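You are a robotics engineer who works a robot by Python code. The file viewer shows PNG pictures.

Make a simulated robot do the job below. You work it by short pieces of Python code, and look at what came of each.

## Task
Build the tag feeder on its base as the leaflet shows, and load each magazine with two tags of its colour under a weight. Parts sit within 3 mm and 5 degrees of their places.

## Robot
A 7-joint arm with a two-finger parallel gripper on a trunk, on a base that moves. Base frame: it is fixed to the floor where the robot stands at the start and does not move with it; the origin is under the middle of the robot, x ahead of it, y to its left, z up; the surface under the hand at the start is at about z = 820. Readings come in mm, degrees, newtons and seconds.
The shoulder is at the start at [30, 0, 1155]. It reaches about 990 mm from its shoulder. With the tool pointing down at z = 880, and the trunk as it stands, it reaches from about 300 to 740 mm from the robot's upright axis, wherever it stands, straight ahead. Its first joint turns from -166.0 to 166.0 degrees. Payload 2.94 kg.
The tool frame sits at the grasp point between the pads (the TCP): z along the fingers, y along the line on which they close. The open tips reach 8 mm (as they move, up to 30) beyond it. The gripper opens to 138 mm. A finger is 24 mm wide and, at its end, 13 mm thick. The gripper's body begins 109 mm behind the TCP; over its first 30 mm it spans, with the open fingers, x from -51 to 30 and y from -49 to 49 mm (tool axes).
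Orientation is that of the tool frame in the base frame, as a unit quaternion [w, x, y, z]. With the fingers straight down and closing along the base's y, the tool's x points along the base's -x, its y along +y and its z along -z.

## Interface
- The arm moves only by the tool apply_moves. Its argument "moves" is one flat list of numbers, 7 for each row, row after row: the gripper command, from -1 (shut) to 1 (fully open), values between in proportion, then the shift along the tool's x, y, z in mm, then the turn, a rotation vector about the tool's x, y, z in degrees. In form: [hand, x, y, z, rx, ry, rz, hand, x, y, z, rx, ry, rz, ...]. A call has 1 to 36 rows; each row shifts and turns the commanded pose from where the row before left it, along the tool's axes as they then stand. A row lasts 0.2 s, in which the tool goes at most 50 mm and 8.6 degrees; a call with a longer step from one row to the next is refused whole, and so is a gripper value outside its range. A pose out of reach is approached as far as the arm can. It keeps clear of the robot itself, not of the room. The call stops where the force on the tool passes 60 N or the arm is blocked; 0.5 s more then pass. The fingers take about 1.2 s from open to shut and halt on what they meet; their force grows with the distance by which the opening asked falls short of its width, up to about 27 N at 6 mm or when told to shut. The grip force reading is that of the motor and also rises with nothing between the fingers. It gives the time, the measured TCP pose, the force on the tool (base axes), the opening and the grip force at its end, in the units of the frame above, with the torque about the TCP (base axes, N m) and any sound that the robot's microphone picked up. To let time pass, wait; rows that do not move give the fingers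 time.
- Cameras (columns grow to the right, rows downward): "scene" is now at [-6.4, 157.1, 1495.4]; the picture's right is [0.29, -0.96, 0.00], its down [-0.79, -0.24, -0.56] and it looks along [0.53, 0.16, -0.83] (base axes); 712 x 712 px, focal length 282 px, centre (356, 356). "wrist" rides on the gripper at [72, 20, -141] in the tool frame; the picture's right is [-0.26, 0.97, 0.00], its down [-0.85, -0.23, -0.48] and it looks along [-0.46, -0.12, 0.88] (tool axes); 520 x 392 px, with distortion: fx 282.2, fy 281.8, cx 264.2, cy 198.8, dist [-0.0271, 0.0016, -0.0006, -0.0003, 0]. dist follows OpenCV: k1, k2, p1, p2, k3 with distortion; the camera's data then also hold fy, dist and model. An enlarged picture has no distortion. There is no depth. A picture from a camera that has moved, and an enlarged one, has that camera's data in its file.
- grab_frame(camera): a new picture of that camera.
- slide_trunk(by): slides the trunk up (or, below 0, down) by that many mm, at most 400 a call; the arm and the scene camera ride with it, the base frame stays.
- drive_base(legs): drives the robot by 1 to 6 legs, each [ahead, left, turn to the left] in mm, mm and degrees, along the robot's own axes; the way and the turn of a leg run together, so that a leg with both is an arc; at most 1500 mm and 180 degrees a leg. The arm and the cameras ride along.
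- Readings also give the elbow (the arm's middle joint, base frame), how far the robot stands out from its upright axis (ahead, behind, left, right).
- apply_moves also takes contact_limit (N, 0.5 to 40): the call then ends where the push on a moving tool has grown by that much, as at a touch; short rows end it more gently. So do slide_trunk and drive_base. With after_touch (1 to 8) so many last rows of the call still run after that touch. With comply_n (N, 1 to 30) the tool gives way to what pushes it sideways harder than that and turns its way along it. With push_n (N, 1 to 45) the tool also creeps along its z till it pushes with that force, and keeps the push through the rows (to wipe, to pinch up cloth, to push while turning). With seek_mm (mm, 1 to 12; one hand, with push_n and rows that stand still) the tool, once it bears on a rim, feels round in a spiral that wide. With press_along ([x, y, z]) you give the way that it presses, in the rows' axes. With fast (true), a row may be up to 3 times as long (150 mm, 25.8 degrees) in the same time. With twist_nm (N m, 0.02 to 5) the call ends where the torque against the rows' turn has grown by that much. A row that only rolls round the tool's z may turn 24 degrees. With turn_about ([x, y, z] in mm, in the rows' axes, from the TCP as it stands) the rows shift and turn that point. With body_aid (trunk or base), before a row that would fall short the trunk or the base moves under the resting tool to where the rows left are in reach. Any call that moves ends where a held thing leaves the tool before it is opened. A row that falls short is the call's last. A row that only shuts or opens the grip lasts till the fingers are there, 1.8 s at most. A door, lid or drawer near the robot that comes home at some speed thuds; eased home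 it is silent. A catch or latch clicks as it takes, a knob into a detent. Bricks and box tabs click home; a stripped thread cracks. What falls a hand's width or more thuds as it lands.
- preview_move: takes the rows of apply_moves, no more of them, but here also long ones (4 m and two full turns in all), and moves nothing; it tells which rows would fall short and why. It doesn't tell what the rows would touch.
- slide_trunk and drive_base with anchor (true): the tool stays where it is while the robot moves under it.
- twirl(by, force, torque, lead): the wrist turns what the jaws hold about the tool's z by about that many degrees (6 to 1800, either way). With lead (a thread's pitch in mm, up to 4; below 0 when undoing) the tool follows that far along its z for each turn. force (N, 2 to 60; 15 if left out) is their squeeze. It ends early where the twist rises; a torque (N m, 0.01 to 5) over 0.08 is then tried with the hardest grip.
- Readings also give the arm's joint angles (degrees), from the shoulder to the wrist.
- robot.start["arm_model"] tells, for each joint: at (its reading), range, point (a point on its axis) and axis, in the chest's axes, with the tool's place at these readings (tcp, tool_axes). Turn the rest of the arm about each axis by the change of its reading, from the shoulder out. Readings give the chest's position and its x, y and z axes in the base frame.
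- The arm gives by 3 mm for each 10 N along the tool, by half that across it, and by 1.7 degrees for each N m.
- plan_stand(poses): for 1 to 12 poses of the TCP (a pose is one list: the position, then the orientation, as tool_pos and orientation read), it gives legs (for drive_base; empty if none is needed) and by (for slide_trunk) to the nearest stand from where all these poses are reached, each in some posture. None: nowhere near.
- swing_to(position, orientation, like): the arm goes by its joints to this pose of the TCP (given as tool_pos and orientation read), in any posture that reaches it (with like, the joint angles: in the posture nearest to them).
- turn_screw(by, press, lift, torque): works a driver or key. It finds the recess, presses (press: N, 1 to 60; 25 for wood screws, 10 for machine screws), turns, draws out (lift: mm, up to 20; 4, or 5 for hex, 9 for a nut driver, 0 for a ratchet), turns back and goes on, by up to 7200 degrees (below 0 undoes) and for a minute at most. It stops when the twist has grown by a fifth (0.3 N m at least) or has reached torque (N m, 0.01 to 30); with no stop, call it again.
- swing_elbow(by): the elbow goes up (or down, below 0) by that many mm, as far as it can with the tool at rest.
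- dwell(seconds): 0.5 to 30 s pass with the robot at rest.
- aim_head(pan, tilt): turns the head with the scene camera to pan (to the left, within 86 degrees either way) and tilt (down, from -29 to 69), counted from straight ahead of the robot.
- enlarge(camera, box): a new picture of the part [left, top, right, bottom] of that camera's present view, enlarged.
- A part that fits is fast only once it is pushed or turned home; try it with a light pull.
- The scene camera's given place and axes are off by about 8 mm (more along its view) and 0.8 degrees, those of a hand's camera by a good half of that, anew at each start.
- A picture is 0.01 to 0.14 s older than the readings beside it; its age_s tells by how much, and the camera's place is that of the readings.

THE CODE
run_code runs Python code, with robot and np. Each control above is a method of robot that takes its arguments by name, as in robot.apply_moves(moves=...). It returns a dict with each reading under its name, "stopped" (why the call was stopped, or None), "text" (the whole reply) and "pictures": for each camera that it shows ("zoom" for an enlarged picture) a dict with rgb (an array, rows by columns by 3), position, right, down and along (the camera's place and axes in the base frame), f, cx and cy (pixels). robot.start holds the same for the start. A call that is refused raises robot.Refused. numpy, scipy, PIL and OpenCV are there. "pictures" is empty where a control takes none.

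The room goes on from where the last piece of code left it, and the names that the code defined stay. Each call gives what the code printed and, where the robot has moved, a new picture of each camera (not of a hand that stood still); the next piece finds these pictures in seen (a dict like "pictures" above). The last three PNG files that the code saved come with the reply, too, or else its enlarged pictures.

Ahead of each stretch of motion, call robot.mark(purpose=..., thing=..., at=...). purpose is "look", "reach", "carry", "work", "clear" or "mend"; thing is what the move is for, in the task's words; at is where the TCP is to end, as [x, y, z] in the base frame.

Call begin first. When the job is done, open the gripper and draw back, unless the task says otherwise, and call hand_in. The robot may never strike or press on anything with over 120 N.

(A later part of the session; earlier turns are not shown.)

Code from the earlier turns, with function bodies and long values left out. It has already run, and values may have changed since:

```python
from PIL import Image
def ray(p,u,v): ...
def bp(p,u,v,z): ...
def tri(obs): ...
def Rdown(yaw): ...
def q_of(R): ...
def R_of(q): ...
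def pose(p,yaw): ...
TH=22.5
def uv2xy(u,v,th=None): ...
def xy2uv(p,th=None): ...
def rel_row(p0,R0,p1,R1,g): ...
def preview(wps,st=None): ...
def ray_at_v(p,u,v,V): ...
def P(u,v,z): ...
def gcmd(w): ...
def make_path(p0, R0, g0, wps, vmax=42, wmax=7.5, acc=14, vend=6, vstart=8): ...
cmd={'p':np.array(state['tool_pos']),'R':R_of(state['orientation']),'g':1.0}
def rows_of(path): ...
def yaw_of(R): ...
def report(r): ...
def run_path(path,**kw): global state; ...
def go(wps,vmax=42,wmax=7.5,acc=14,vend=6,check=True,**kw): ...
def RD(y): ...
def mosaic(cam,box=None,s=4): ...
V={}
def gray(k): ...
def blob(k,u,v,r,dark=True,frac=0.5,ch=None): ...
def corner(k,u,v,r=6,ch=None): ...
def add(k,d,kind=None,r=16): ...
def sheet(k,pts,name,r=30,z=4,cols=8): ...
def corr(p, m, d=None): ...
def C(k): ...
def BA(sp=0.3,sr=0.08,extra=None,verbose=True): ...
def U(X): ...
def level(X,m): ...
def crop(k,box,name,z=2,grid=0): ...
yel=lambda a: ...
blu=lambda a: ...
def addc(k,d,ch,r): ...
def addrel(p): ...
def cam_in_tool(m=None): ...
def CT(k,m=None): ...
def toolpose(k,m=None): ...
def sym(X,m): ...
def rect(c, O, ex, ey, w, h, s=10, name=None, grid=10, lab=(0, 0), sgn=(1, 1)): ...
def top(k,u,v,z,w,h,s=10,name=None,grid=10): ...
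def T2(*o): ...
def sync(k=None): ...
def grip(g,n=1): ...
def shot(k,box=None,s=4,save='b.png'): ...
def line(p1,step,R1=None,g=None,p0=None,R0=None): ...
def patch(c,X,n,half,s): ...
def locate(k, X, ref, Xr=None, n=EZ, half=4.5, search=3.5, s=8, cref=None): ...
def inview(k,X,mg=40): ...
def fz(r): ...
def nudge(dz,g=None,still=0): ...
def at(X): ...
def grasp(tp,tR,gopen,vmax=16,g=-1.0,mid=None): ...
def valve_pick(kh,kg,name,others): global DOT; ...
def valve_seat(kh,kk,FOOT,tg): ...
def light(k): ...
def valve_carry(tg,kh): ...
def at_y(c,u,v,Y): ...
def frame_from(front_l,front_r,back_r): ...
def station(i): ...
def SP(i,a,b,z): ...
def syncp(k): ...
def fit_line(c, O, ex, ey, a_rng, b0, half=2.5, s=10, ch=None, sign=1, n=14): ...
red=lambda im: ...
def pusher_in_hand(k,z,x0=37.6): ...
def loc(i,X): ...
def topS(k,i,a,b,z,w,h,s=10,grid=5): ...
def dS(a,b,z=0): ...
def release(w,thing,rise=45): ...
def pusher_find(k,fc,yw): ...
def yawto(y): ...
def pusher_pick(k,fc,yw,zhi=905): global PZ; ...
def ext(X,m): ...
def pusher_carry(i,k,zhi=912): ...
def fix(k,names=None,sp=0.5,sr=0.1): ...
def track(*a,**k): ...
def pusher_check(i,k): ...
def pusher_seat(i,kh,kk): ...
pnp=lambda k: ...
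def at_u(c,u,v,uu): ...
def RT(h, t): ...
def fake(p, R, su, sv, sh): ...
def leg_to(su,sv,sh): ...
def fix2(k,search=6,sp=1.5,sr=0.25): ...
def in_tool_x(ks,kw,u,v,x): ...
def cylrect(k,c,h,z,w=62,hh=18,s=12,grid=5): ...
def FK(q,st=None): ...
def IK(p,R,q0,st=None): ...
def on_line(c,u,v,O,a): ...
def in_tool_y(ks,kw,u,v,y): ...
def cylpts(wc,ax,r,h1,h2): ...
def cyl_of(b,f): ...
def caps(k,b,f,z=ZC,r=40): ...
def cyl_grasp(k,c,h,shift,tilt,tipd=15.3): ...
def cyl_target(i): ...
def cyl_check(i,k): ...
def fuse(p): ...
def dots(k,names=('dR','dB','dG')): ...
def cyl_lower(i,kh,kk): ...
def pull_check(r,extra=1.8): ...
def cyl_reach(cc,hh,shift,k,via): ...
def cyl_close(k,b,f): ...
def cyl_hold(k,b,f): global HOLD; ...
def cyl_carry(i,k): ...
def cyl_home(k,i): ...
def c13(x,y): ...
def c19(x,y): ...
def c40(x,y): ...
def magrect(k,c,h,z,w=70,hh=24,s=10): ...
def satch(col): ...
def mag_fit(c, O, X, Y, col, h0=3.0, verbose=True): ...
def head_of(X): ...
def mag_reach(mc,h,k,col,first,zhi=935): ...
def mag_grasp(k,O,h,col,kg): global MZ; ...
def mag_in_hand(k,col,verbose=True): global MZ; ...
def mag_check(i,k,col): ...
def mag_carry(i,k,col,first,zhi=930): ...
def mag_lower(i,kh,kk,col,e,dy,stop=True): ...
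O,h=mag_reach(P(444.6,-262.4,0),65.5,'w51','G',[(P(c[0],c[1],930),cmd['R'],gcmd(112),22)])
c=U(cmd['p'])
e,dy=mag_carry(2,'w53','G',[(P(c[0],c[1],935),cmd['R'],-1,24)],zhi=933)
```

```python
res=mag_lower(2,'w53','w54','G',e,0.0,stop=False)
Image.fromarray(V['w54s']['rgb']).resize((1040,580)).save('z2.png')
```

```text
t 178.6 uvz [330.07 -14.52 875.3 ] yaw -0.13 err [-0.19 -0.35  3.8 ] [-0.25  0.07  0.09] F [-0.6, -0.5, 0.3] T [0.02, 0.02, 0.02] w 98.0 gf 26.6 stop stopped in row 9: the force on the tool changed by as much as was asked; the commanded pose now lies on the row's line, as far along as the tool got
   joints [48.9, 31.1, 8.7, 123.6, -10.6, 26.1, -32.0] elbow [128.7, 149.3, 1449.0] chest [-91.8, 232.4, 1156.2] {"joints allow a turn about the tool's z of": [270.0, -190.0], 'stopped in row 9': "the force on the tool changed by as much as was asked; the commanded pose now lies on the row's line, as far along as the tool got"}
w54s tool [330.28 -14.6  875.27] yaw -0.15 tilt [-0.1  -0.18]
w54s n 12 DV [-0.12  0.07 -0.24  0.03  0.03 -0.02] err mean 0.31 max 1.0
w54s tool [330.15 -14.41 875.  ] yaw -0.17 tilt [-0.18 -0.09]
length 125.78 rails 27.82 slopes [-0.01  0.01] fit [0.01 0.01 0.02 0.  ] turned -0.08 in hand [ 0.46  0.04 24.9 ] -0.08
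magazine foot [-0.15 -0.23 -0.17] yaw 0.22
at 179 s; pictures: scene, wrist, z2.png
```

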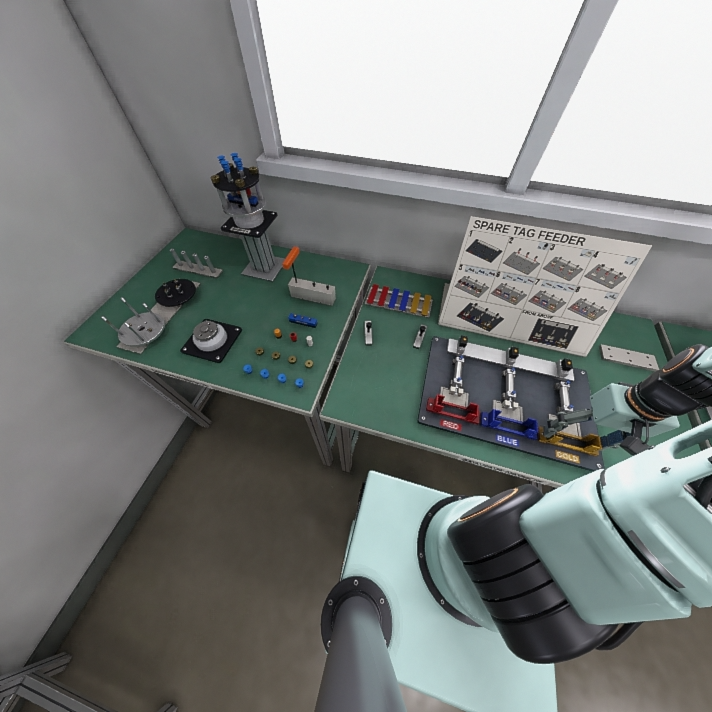

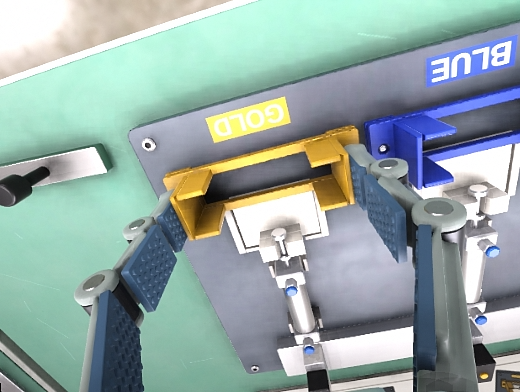

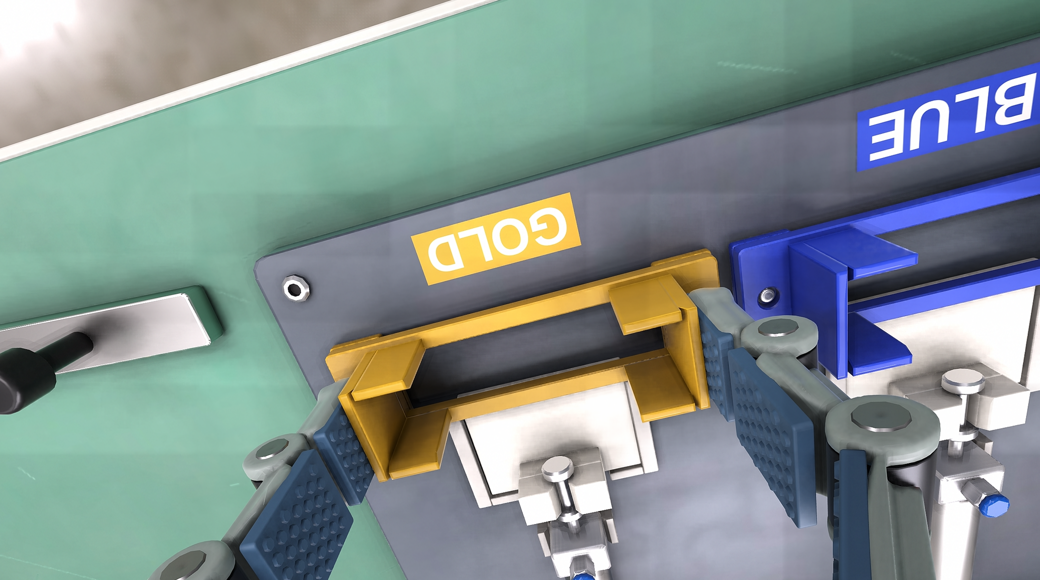

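```python
release(110,'gold magazine')
V['s51']['cam']='scene'
for k in ['w4','w26','w27','w30','w47']:
    p,R=toolpose(k);print(k,U(p),round(yaw_of(R)-TH,1),V[k]['rgb'].shape)
ims=[top(k,667,456,843,115,55,5,None,10) for k in ['w26','w47','s51']]
Image.fromarray(np.vstack(ims)).save('z1.png')
```

```text
t 179.1 uvz [329.46 -15.46 874.  ] yaw -0.13 err [-0.2 -1.1 -1.3] [0. 0. 0.] F [0.3, 1.2, 0.7] T [0.02, 0.0, -0.03] w 110.1 gf 0.0 stop None
   joints [49.0, 31.2, 8.7, 123.4, -10.6, 26.2, -32.1] elbow [133.0, 150.4, 1446.3] chest [-91.9, 232.4, 1156.3] {'mean force': [-0.56, 0.57, 0.11], "joints allow a turn about the tool's z of": [270.0, -190.0]}
tmp tool [329.56 -15.9  874.46] yaw -0.2
w4 [526.63 247.64 903.57] -0.4 (1568, 2080, 3)
w26 [706.81 461.65 910.7 ] 102.0 (1568, 2080, 3)
w27 [775.07 437.59 877.26] 103.2 (920, 1280, 3)
w30 [452.68 250.2  889.94] -0.1 (1568, 2080, 3)
w47 [426.77 442.54 893.69] -1.3 (1568, 2080, 3)
at 179 s; pictures: scene, wrist, z1.png
```

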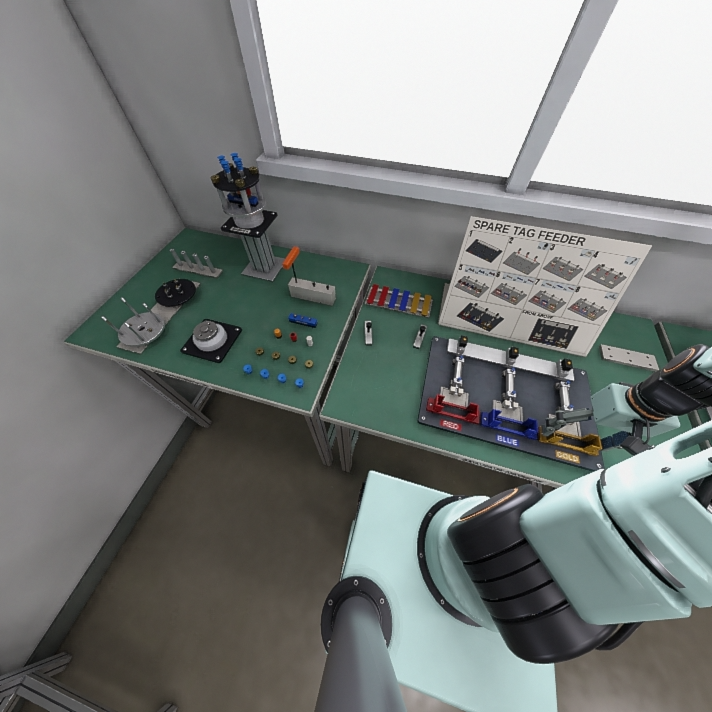

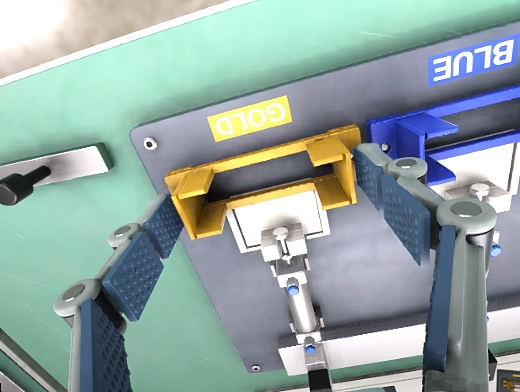

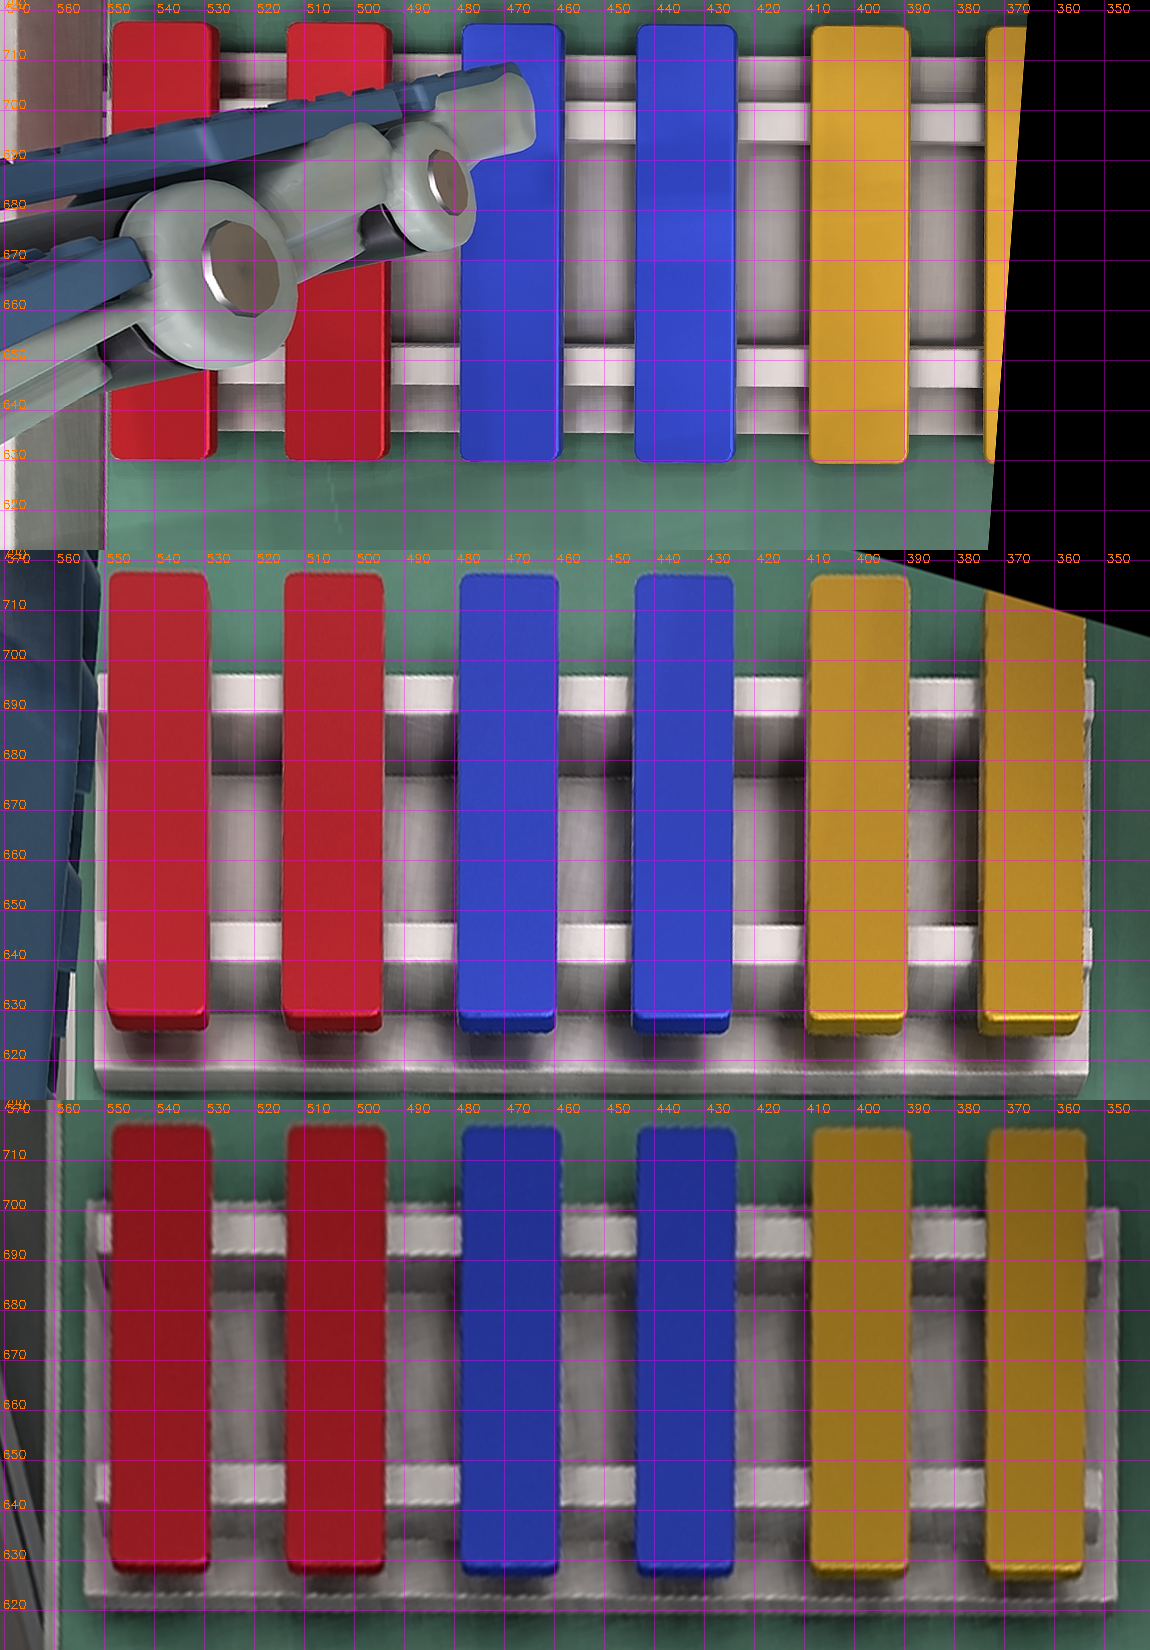

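```python
print([(k,V[k].get('width'),V[k]['rgb'].shape[:2]) for k in V if V[k].get('cam')=='wrist'])
```

```text
[('w0', 138.2, (1568, 2080)), ('w1', 138.2, (1568, 2080)), ('w2', 41.4, (1568, 2080)), ('w3', 17.6, (784, 1040)), ('w4', 17.6, (1568, 2080)), ('w5', 17.6, (1568, 2080)), ('w6', 17.6, (600, 1360)), ('w7', 31.8, (920, 1440)), ('w8', 18.0, (960, 1360)), ('w9', 18.0, (1080, 2080)), ('w10', 18.0, (800, 2080)), ('tmp', 110.1, (392, 520)), ('w11', 32.0, (1568, 2080)), ('w12', 18.2, (960, 1360)), ('w13', 18.2, (1568, 2080)), ('w14', 18.2, (800, 2080)), ('w15', 43.8, (1568, 2080)), ('g', 29.9, (392, 520)), ('w16', 29.9, (1568, 2080)), ('w17', 29.9, (760, 2080)), ('w17s', 29.9, (1160, 2080)), ('w18', 29.9, (760, 2080)), ('w19', 44.1, (1568, 2080)), ('w20', 30.1, (1568, 2080)), ('w21', 30.1, (760, 2080)), ('w21s', 30.1, (760, 2080)), ('w22', 43.8, (1568, 2080)), ('w23', 29.9, (1568, 2080)), ('w24', 29.9, (760, 2080)), ('w24s', 29.9, (760, 2080)), ('w25', 36.2, (1568, 2080)), ('w26', 28.4, (1568, 2080)), ('w27', 24.9, (920, 1280)), ('w28', 24.9, (920, 1280)), ('w29', 17.7, (920, 1280)), ('w30', 17.7, (1568, 2080)), ('w31', 17.7, (1568, 2080)), ('w31s', 17.7, (1568, 2080)), ('w32', 17.7, (1568, 2080)), ('w33', 24.9, (1568, 2080)), ('w34', 17.4, (920, 1280)), ('w35', 17.4, (1568, 2080)), ('w36', 17.4, (1568, 2080)), ('w36s', 17.2, (1568, 2080)), ('w37', 17.2, (1568, 2080)), ('w37p', 17.6, (1568, 2080)), ('w38', 26.2, (1568, 2080)), ('w39', 17.7, (920, 1280)), ('w40', 17.7, (1568, 2080)), ('w41', 17.7, (1568, 2080)), ('w41s', 17.7, (1568, 2080)), ('w41sp', 17.2, (1568, 2080)), ('w42', 111.8, (1568, 2080)), ('w43', 98.0, (680, 1600)), ('w44', 98.0, (1568, 2080)), ('w45s', 98.0, (1160, 2080)), ('w46', 98.0, (1160, 2080)), ('w47', 110.4, (1568, 2080)), ('w48', 97.8, (680, 1600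)), ('w49', 97.8, (1568, 2080)), ('w50s', 97.8, (1160, 2080)), ('w51', 110.7, (1568, 2080)), ('w52', 98.0, (680, 1600)), ('w53', 98.0, (1568, 2080)), ('w54s', 98.0, (1160, 2080))]
at 179 s; pictures: none, as the robot has not moved
```

```python
ims=[]
for k in ['w33','w27','w38']:
    ims.append(rect(CT(k),[12,0,5],[0,1,0],[0,0,1],36,22,16,None,2,(0,5),(1,1)))
Image.fromarray(np.vstack(ims[:2])).save('z1.png')
Image.fromarray(V['w33']['rgb'][450:1200,700:1500]).save('z2.png')
```

```text
at 179 s; pictures: z1.png, z2.png
```

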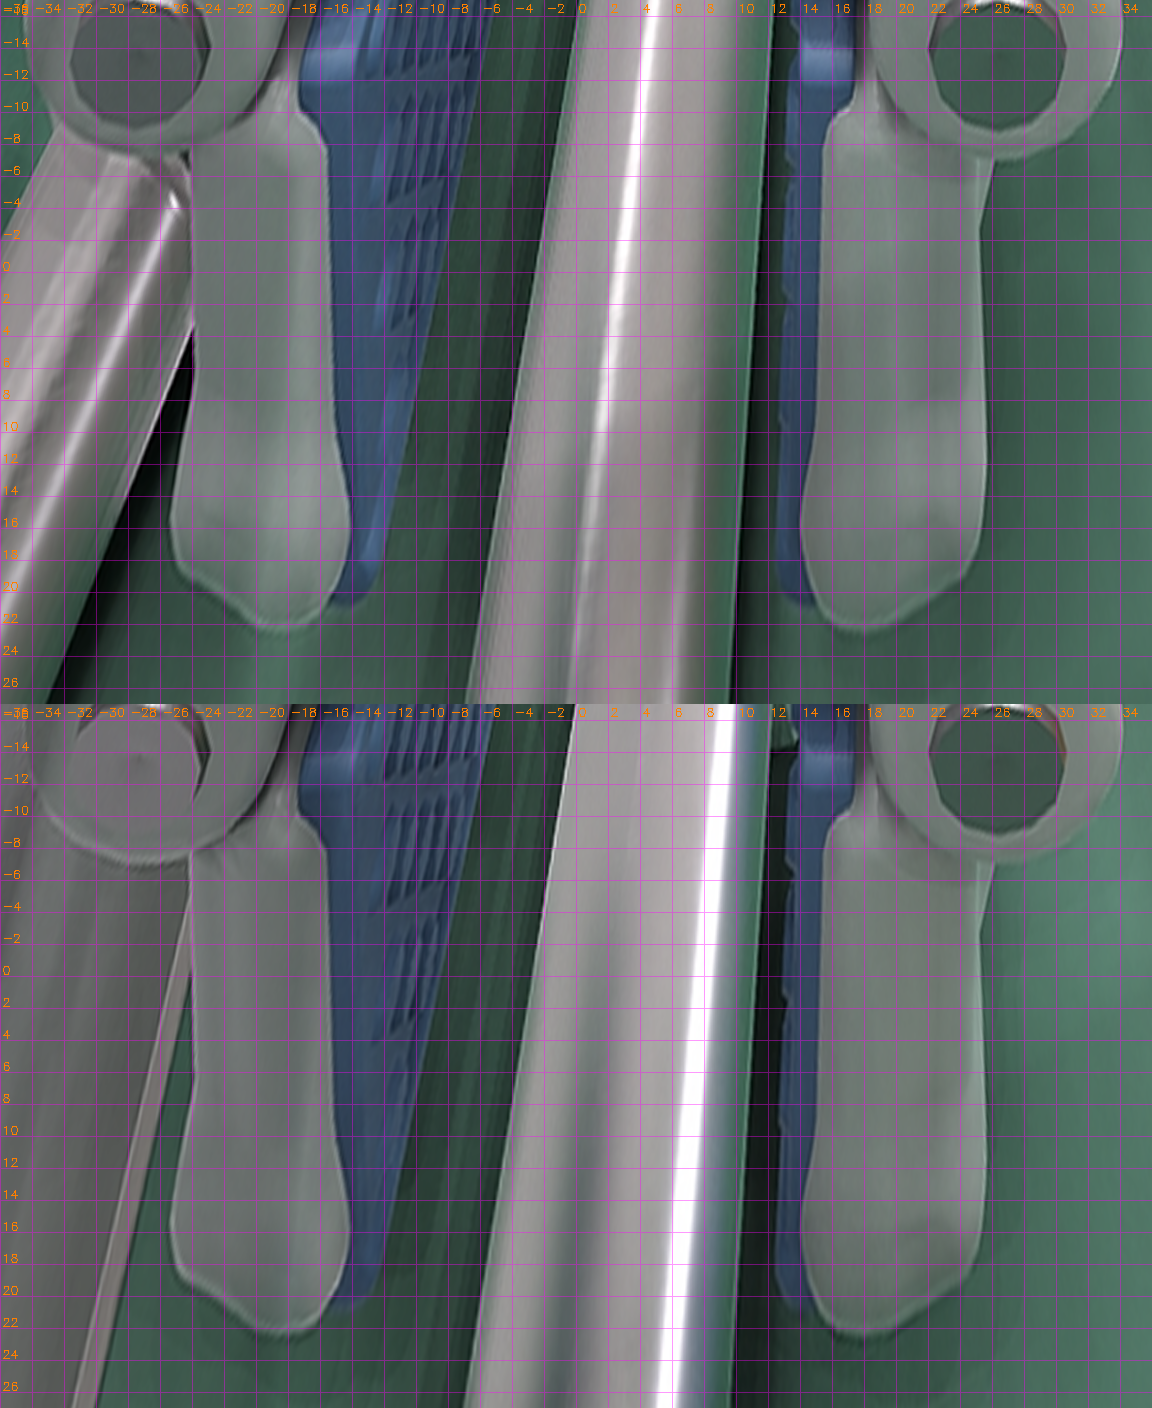

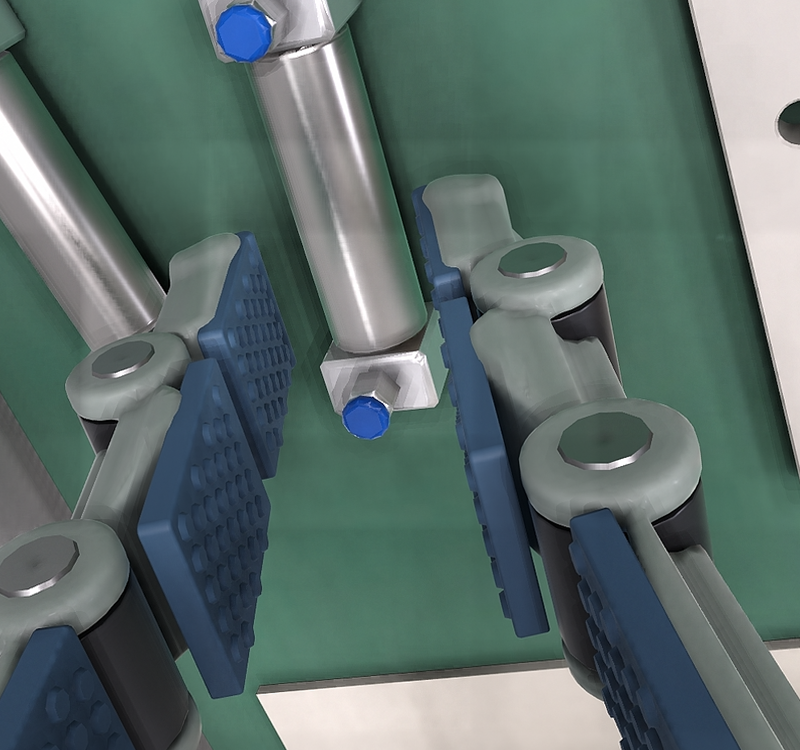

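```python
V['s54']=mosaic('scene',[420,200,540,350],6);V['s54']['cam']='scene'
Image.fromarray(V['s54']['rgb']).save('z1.png')
Image.fromarray(V['w4']['rgb']).resize((1040,784)).save('z2.png')
Image.fromarray(V['w26']['rgb']).resize((1040,784)).save('z3.png')
```

```text
at 179 s; pictures: z1.png, z2.png, z3.png
```

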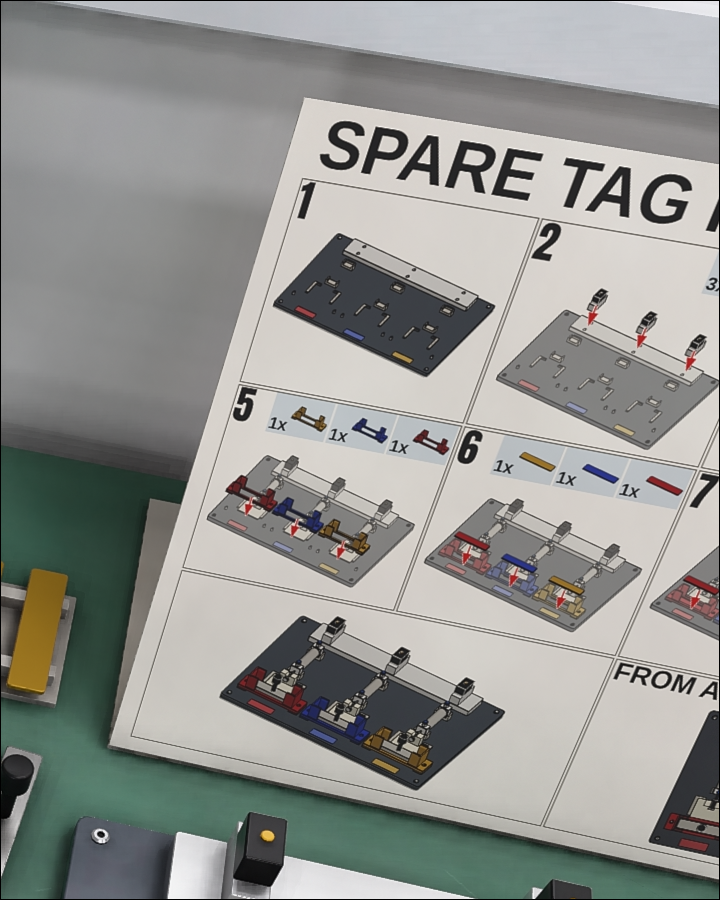

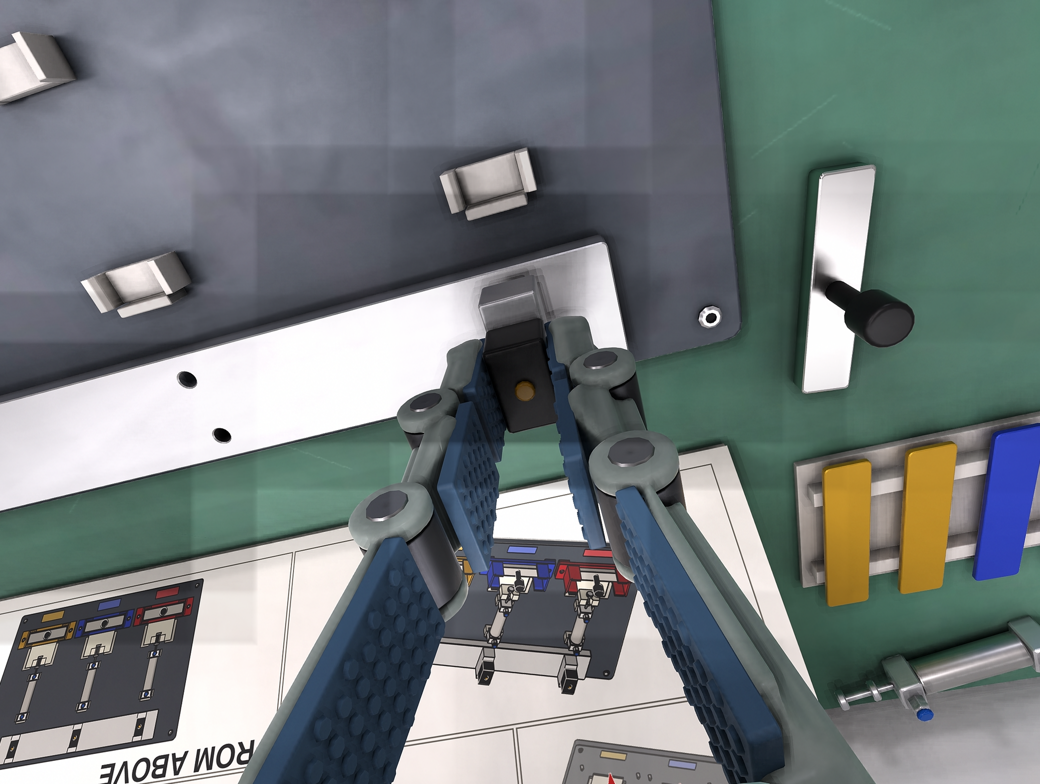

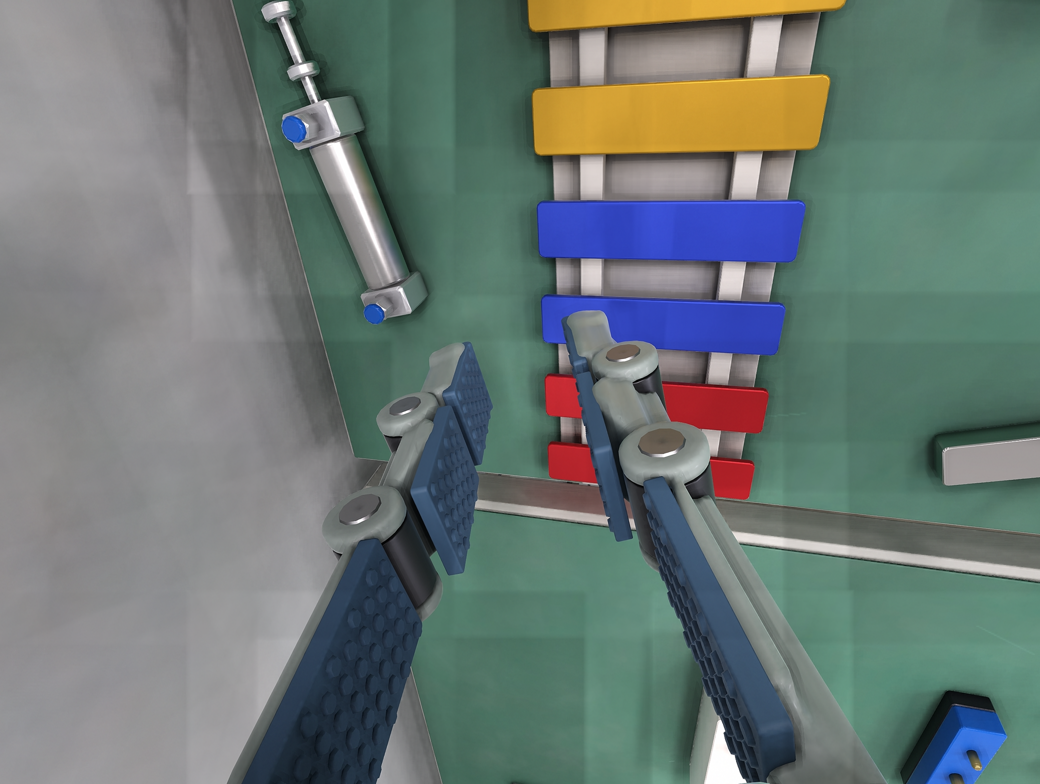

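```python
print(T2('s54',113,746,'w4',1448,892,'w47',808,1358))
print('foot',U(bp(C('s54'),108,748,830)),U(bp(C('s54'),149,500,830)),U(bp(C('w47'),930,1566,830)))
def plane(k,a,b):
    o,d1=ray(C(k),*a);_,d2=ray(C(k),*b);n=np.cross(d1,d2);n/=np.linalg.norm(n);return o,n
pl=[plane('s54',(113,746),(304,98)),plane('w4',(1448,892),(1630,1400)),plane('w47',(808,1358),(816,1566))]
for z in (835,900,966,1050,1095):
    A=np.array([n[:2] for o,n in pl]);b=np.array([n@o-n[2]*z for o,n in pl]);x=np.linalg.lstsq(A,b,rcond=None)[0];print(z,U(np.r_[x,z]),A@x-b)
o,d=ray(C('s54'),304,98)
print('top corner',U(o+d*((pl[2][0]-o)@pl[2][1])/(d@pl[2][1])))
V['s55']=mosaic('scene',[575,330,712,470],6);V['s55']['cam']='scene';Image.fromarray(V['s55']['rgb']).save('z1.png')
```

```text
(array([613.23, 315.35, 830.35]), [1.12, 0.71, 0.59])
foot [611.96 316.51 830.  ] [803.59 316.06 830.  ] [721.47 313.84 830.  ]
835 [615.51 315.42 835.  ] [-1.07  0.57  0.56]
900 [655.7  315.76 900.  ] [-1.4   0.74  0.73]
966 [696.51 316.1  966.  ] [-1.73  0.92  0.9 ]
1050 [ 748.46  316.54 1050.  ] [-2.15  1.14  1.12]
1095 [ 776.28  316.77 1095.  ] [-2.38  1.26  1.24]
top corner [ 781.19  313.19 1082.46]
at 179 s; pictures: z1.png
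```

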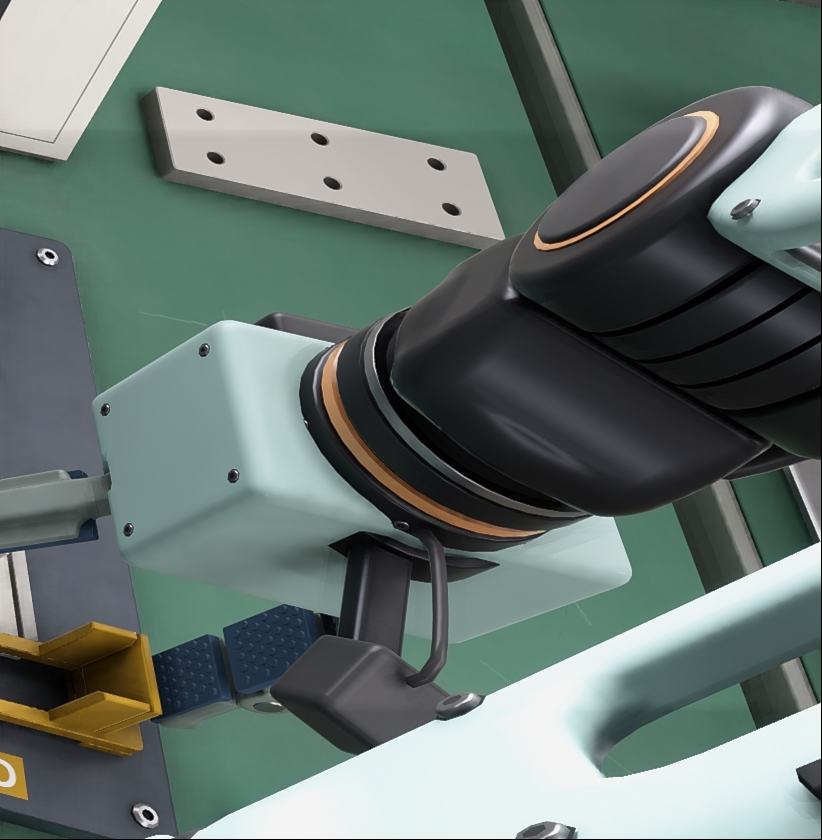

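```python
NAME={'R':'red','G':'gold','B':'blue'};ZG=843.4;TIP=19.5
def tag_fit(c,O,X,Y,col,h0=3.0,held=False,verbose=True):
    # O: middle of the tag's top; X along it toward the camera, Y across
    ch=satch(col);O=np.array(O,float);X=np.array(X,float);Y=np.array(Y,float);ang=0;Z=np.cross(X,Y)
    cam=np.array(c['position'],float)
    for it in range(3):
        h=h0 if it==0 else 1.2
        d=cam-O;H=abs(d@Z);sx=2.5*max(0,d@X-44)/H;sy=2.5*max(0,d@Y-10)/H
        k1,e1=fit_line(c,O,X,Y,(19,40),10+sy,h,ch=ch,sign=-1,n=12)
        k2,e2=fit_line(c,O,X,Y,(19,40),-10,h,ch=ch,sign=1,n=12)
        k3,e3=fit_line(c,O,X,Y,(-40,-20),-10,h,ch=ch,sign=1,n=12)
        kn,e4=fit_line(c,O,Y,X,(-6,6),44+sx,h,ch=ch,sign=-1,n=8)
        kf,e5=fit_line(c,O,Y,X,(-7,-1),-44,h,ch=ch,sign=1,n=6)
        yp,ym,yf=np.polyval(k1,30)-sy,np.polyval(k2,30),np.polyval(k3,-30);xn,xf=kn[1]-sx,np.polyval(kf,-4)
        t=np.arctan((ym-yf)/60)
        O=O+X*(xn+xf)/2+Y*((yp+ym)/2-30*t);X,Y=X*np.cos(t)+Y*np.sin(t),Y*np.cos(t)-X*np.sin(t);ang+=np.degrees(t)
    if verbose: print('length',round(xn-xf,2),'width',round(yp-ym,2),'slopes',np.degrees([k1[0],k2[0],k3[0]]),'fit',np.array([e1,e2,e3,e4,e5]),'turned',round(ang,2))
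    return O,X,Y
def tag_reach(v,col,k,first,w=22,hz=12,u=673.5,vt=None):
    T=P(u,v,ZG-6+TIP);robot.mark(purpose='reach',thing=NAME[col]+' tag',at=at(T))
    go(first+[(P(u,v,925),RD(-0.2),gcmd(w),30),(P(u,v,ZG+TIP+hz),RD(-0.2),gcmd(w))],vend=5)
    return tag_look(k,v if vt is None else vt,col,u)
def tag_look(k,v,col,u=673.5):
    shot(k,save=None);p,R=toolpose(k)
    O,X,Y=tag_fit(C(k),P(u,v,ZG),RD(-0.2).apply([1,0,0]),RD(-0.2).apply([0,1,0]),col)
    print('tag',U(O),round(head_of(X),2),'in tool',R.inv().apply(O-p))
    Image.fromarray(rect(C(k),O,-Y,X,55,50,10,None,5)).save('z1.png')
    return O,head_of(X)
c=U(cmd['p'])
O,h=tag_reach(503.8,'R','w55',[(P(c[0],c[1],932),cmd['R'],gcmd(110),22),(P(c[0]+0.6*(673.5-c[0]),c[1]+0.6*(503.8-c[1]),932),RD(-0.2),gcmd(22),0)])
```

```text
t 183.5 uvz [672.51 505.95 876.2 ] yaw 0.1 err [-1.74  1.61  1.3 ] [-0.11 -0.02  0.3 ] F [0.6, -0.7, 0.8] T [-0.02, -0.03, 0.01] w 22.5 gf 0.1 stop None
   joints [-17.8, 70.6, 12.4, 41.5, -12.6, 68.8, 26.4] elbow [199.8, 477.2, 1245.4] chest [-91.8, 232.4, 1156.2] {"joints allow a turn about the tool's z of": [160.0, -210.0]}
w55 tool [673.11 505.95 876.25] yaw -0.01 tilt [ 0.03 -0.05]
length 87.01 width 19.6 slopes [ 0.09 -0.06  0.1 ] fit [0.02 0.01 0.01 0.01 0.01] turned 0.15
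tag [672.03 503.97 843.4 ] -0.35 in tool [ 1.09 -1.95 32.85]
at 184 s; pictures: scene, wrist, z1.png
```

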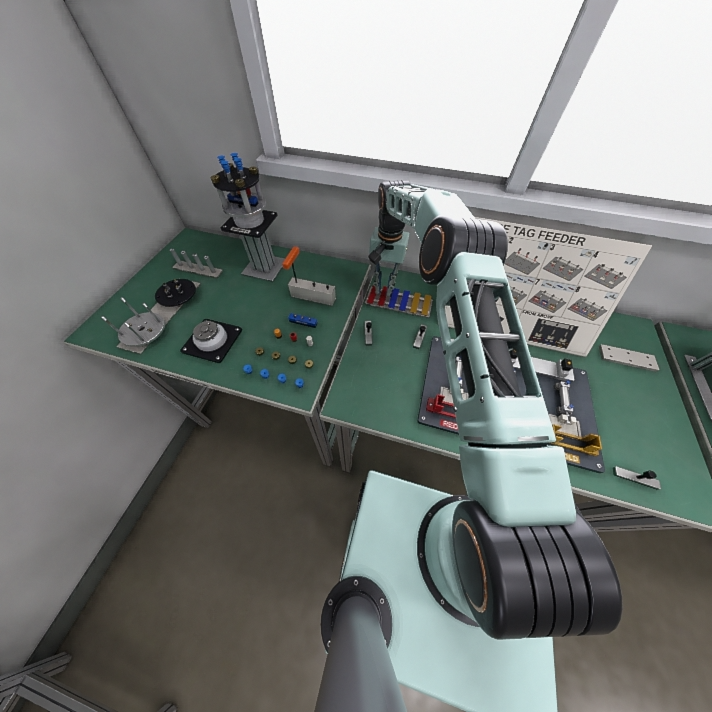

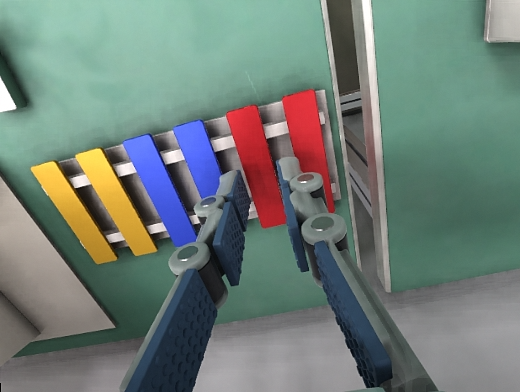

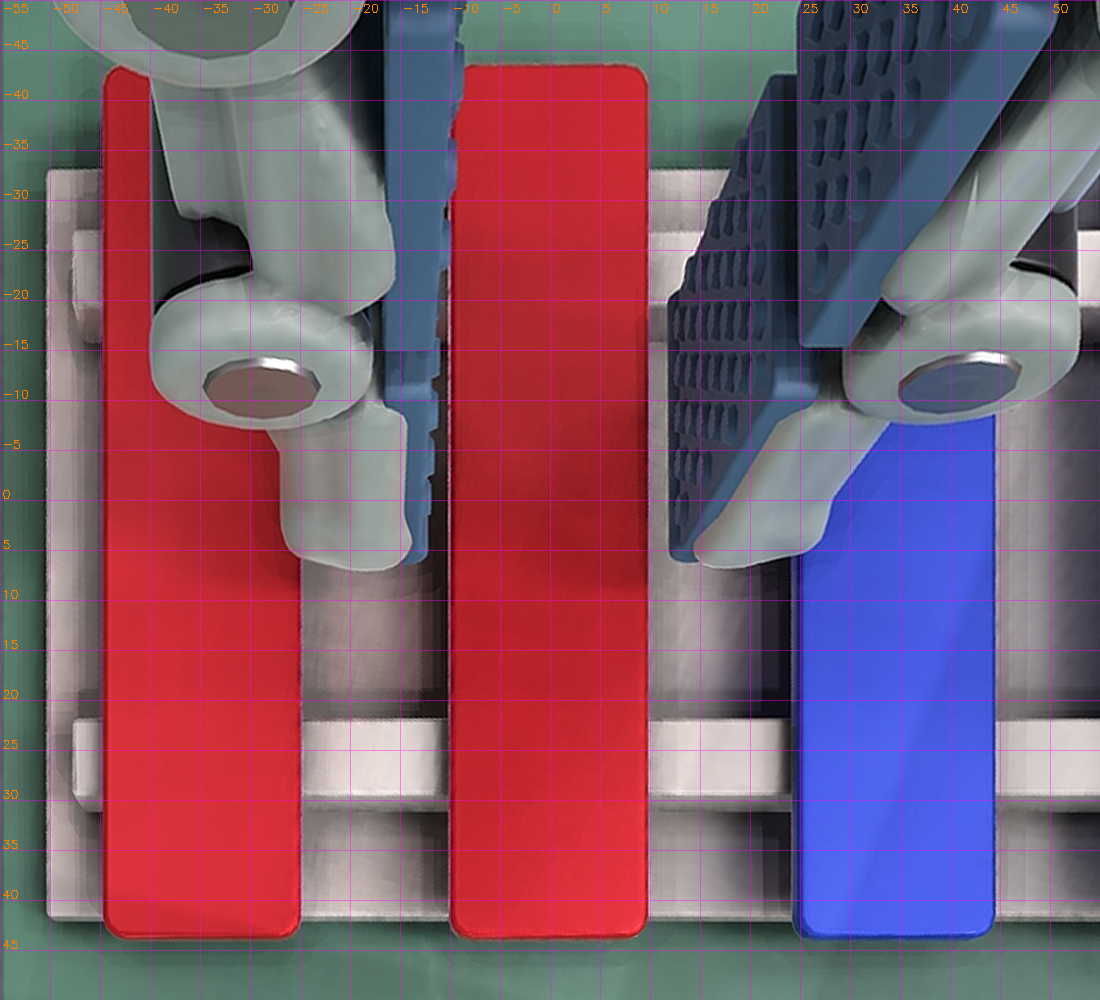

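```python
def tag_rel(k,col,guess,h0=3.0,verbose=True):
    # the tag in the tool frame; its depth from its length
    c=CT(k);cam=np.array(c['position'],float);O=np.array(guess,float);X=np.array([1.,0,0]);Y=np.array([0,1.,0])
    O,X,Y=tag_fit(c,O,X,Y,col,h0,verbose=False)
    for it in range(2):
        ch=satch(col);d=cam-O;sx=2.5*max(0,d@X-44)/abs(d[2])
        kn,_=fit_line(c,O,Y,X,(-6,6),44+sx,1.5,ch=ch,sign=-1,n=8);kf,_=fit_line(c,O,Y,X,(-7,-1),-44,1.5,ch=ch,sign=1,n=6)
        L=kn[1]-sx-np.polyval(kf,-4);O=cam+(O-cam)*87.8/L
        O,X,Y=tag_fit(c,O,X,Y,col,1.2,verbose=verbose and it==1)
    a=np.degrees(np.arctan2(X[1],X[0]))
    if verbose: print('tag in tool',O,'angle',round(a,2))
    return O,a
def tag_down(k,o,off=0.0,zt=13.5,lim=3):
    syncp(k);p,R=toolpose(k);T=p+R.apply(o-[0,off,0])+[0,0,zt];a=np.r_[T[:2],T[2]+12.5]
    if a[2]>cmd['p'][2]-2: a[2]=cmd['p'][2]-2
    return run_path(line(a,3.0)+line(T,2.5,p0=a),contact_limit=lim)
o,a=tag_rel('w55','R',[1,-2,33])
r=tag_down('w55',o)
shot('w56',[160,40,400,280],save=None);o2,a2=tag_rel('w56','R',[0,0,13.5])
Image.fromarray(V['w56']['rgb']).save('z1.png')
```

```text
length 87.8 width 19.79 slopes [ 0.12 -0.05  0.13] fit [0.02 0.01 0.01 0.01 0.01] turned 0.0
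tag in tool [ 0.43 -2.15 34.46] angle 0.33
t 185.5 uvz [674.17 502.13 856.3 ] yaw 0.1 err [ 2.   -0.95  1.01] [-0.09 -0.13  0.1 ] F [0.4, -0.3, 0.5] T [0.0, 0.01, 0.03] w 22.5 gf 0.0 stop None
   joints [-17.6, 72.2, 12.2, 41.6, -12.7, 67.0, 26.1] elbow [203.5, 476.9, 1236.3] chest [-91.8, 232.4, 1156.2] {"joints allow a turn about the tool's z of": [160.0, -210.0]}
w56 tool [674.46 502.21 856.53] yaw 0.03 tilt [ 0.08 -0.05]
length 87.8 width 19.83 slopes [ 0.15 -0.01  0.12] fit [0.02 0.01 0.01 0.01 0.  ] turned 0.0
tag in tool [ 1.36  0.9  14.27] angle 0.28
at 186 s; pictures: scene, wrist, z1.png
```

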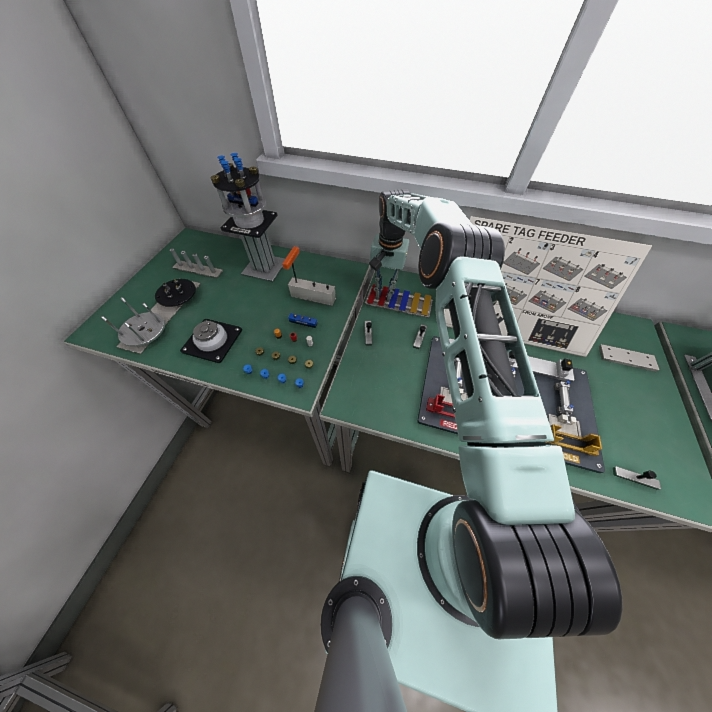

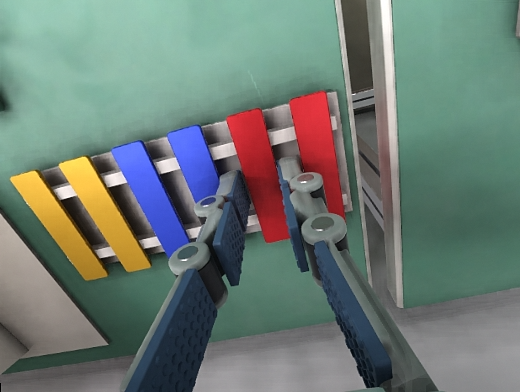

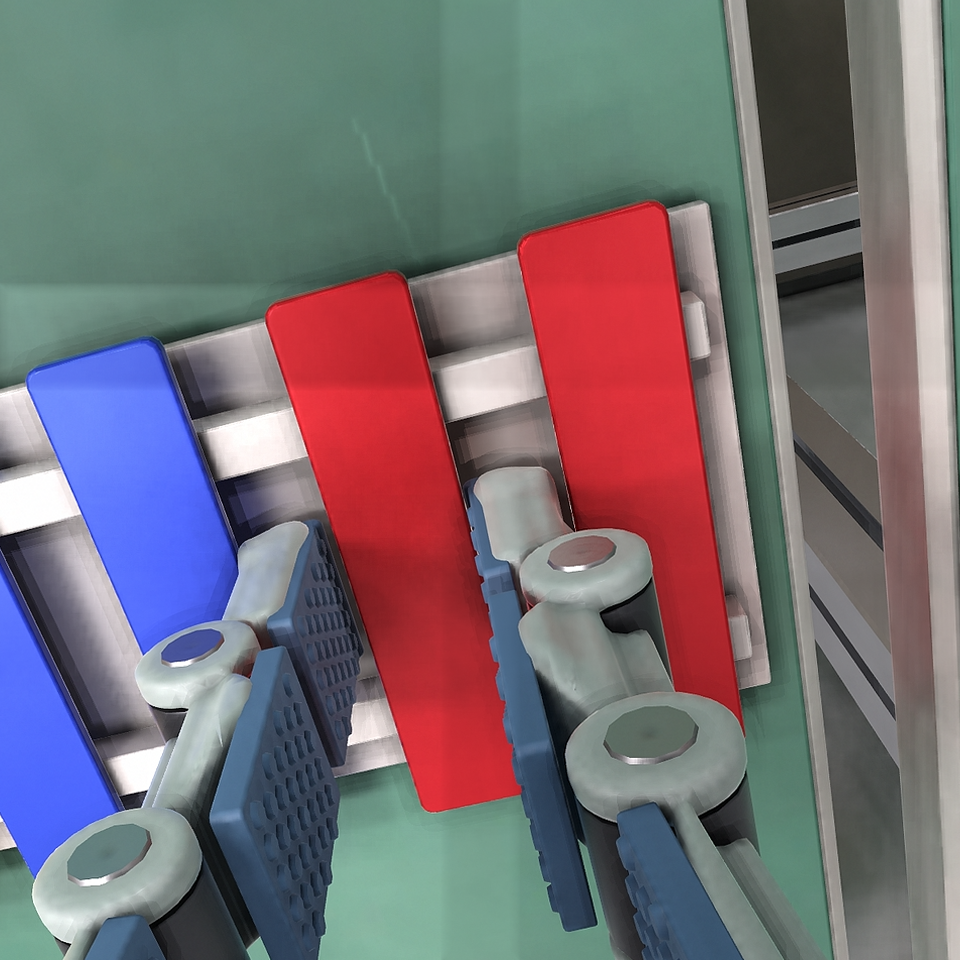

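```python
syncp('w56')
r=run_path([(cmd['p']-[0,0,0.8],cmd['R'],-1)])
shot('w57',[160,40,400,280],save=None);o2,a2=tag_rel('w57','R',[1,0,13.5])
Image.fromarray(V['w57']['rgb']).save('z1.png')
```

```text
t 186.3 uvz [674.05 503.91 857.  ] yaw 0.1 err [-1.03  1.41  1.27] [-0.09 -0.13  0.07] F [0.3, -0.3, 2.6] T [-0.01, 0.02, 0.0] w 20.0 gf 26.9 stop None
   joints [-17.6, 72.3, 12.2, 41.4, -12.6, 67.1, 26.2] elbow [201.6, 475.7, 1231.3] chest [-92.0, 232.3, 1156.2] {"joints allow a turn about the tool's z of": [160.0, -210.0]}
w57 tool [674.27 503.46 856.88] yaw 0.03 tilt [ 0.07 -0.04]
length 87.8 width 19.8 slopes [ 0.13 -0.03  0.17] fit [0.02 0.01 0.01 0.01 0.  ] turned 0.0
tag in tool [ 1.15 -0.13 14.21] angle -0.15
at 186 s; pictures: scene, wrist, z1.png
```

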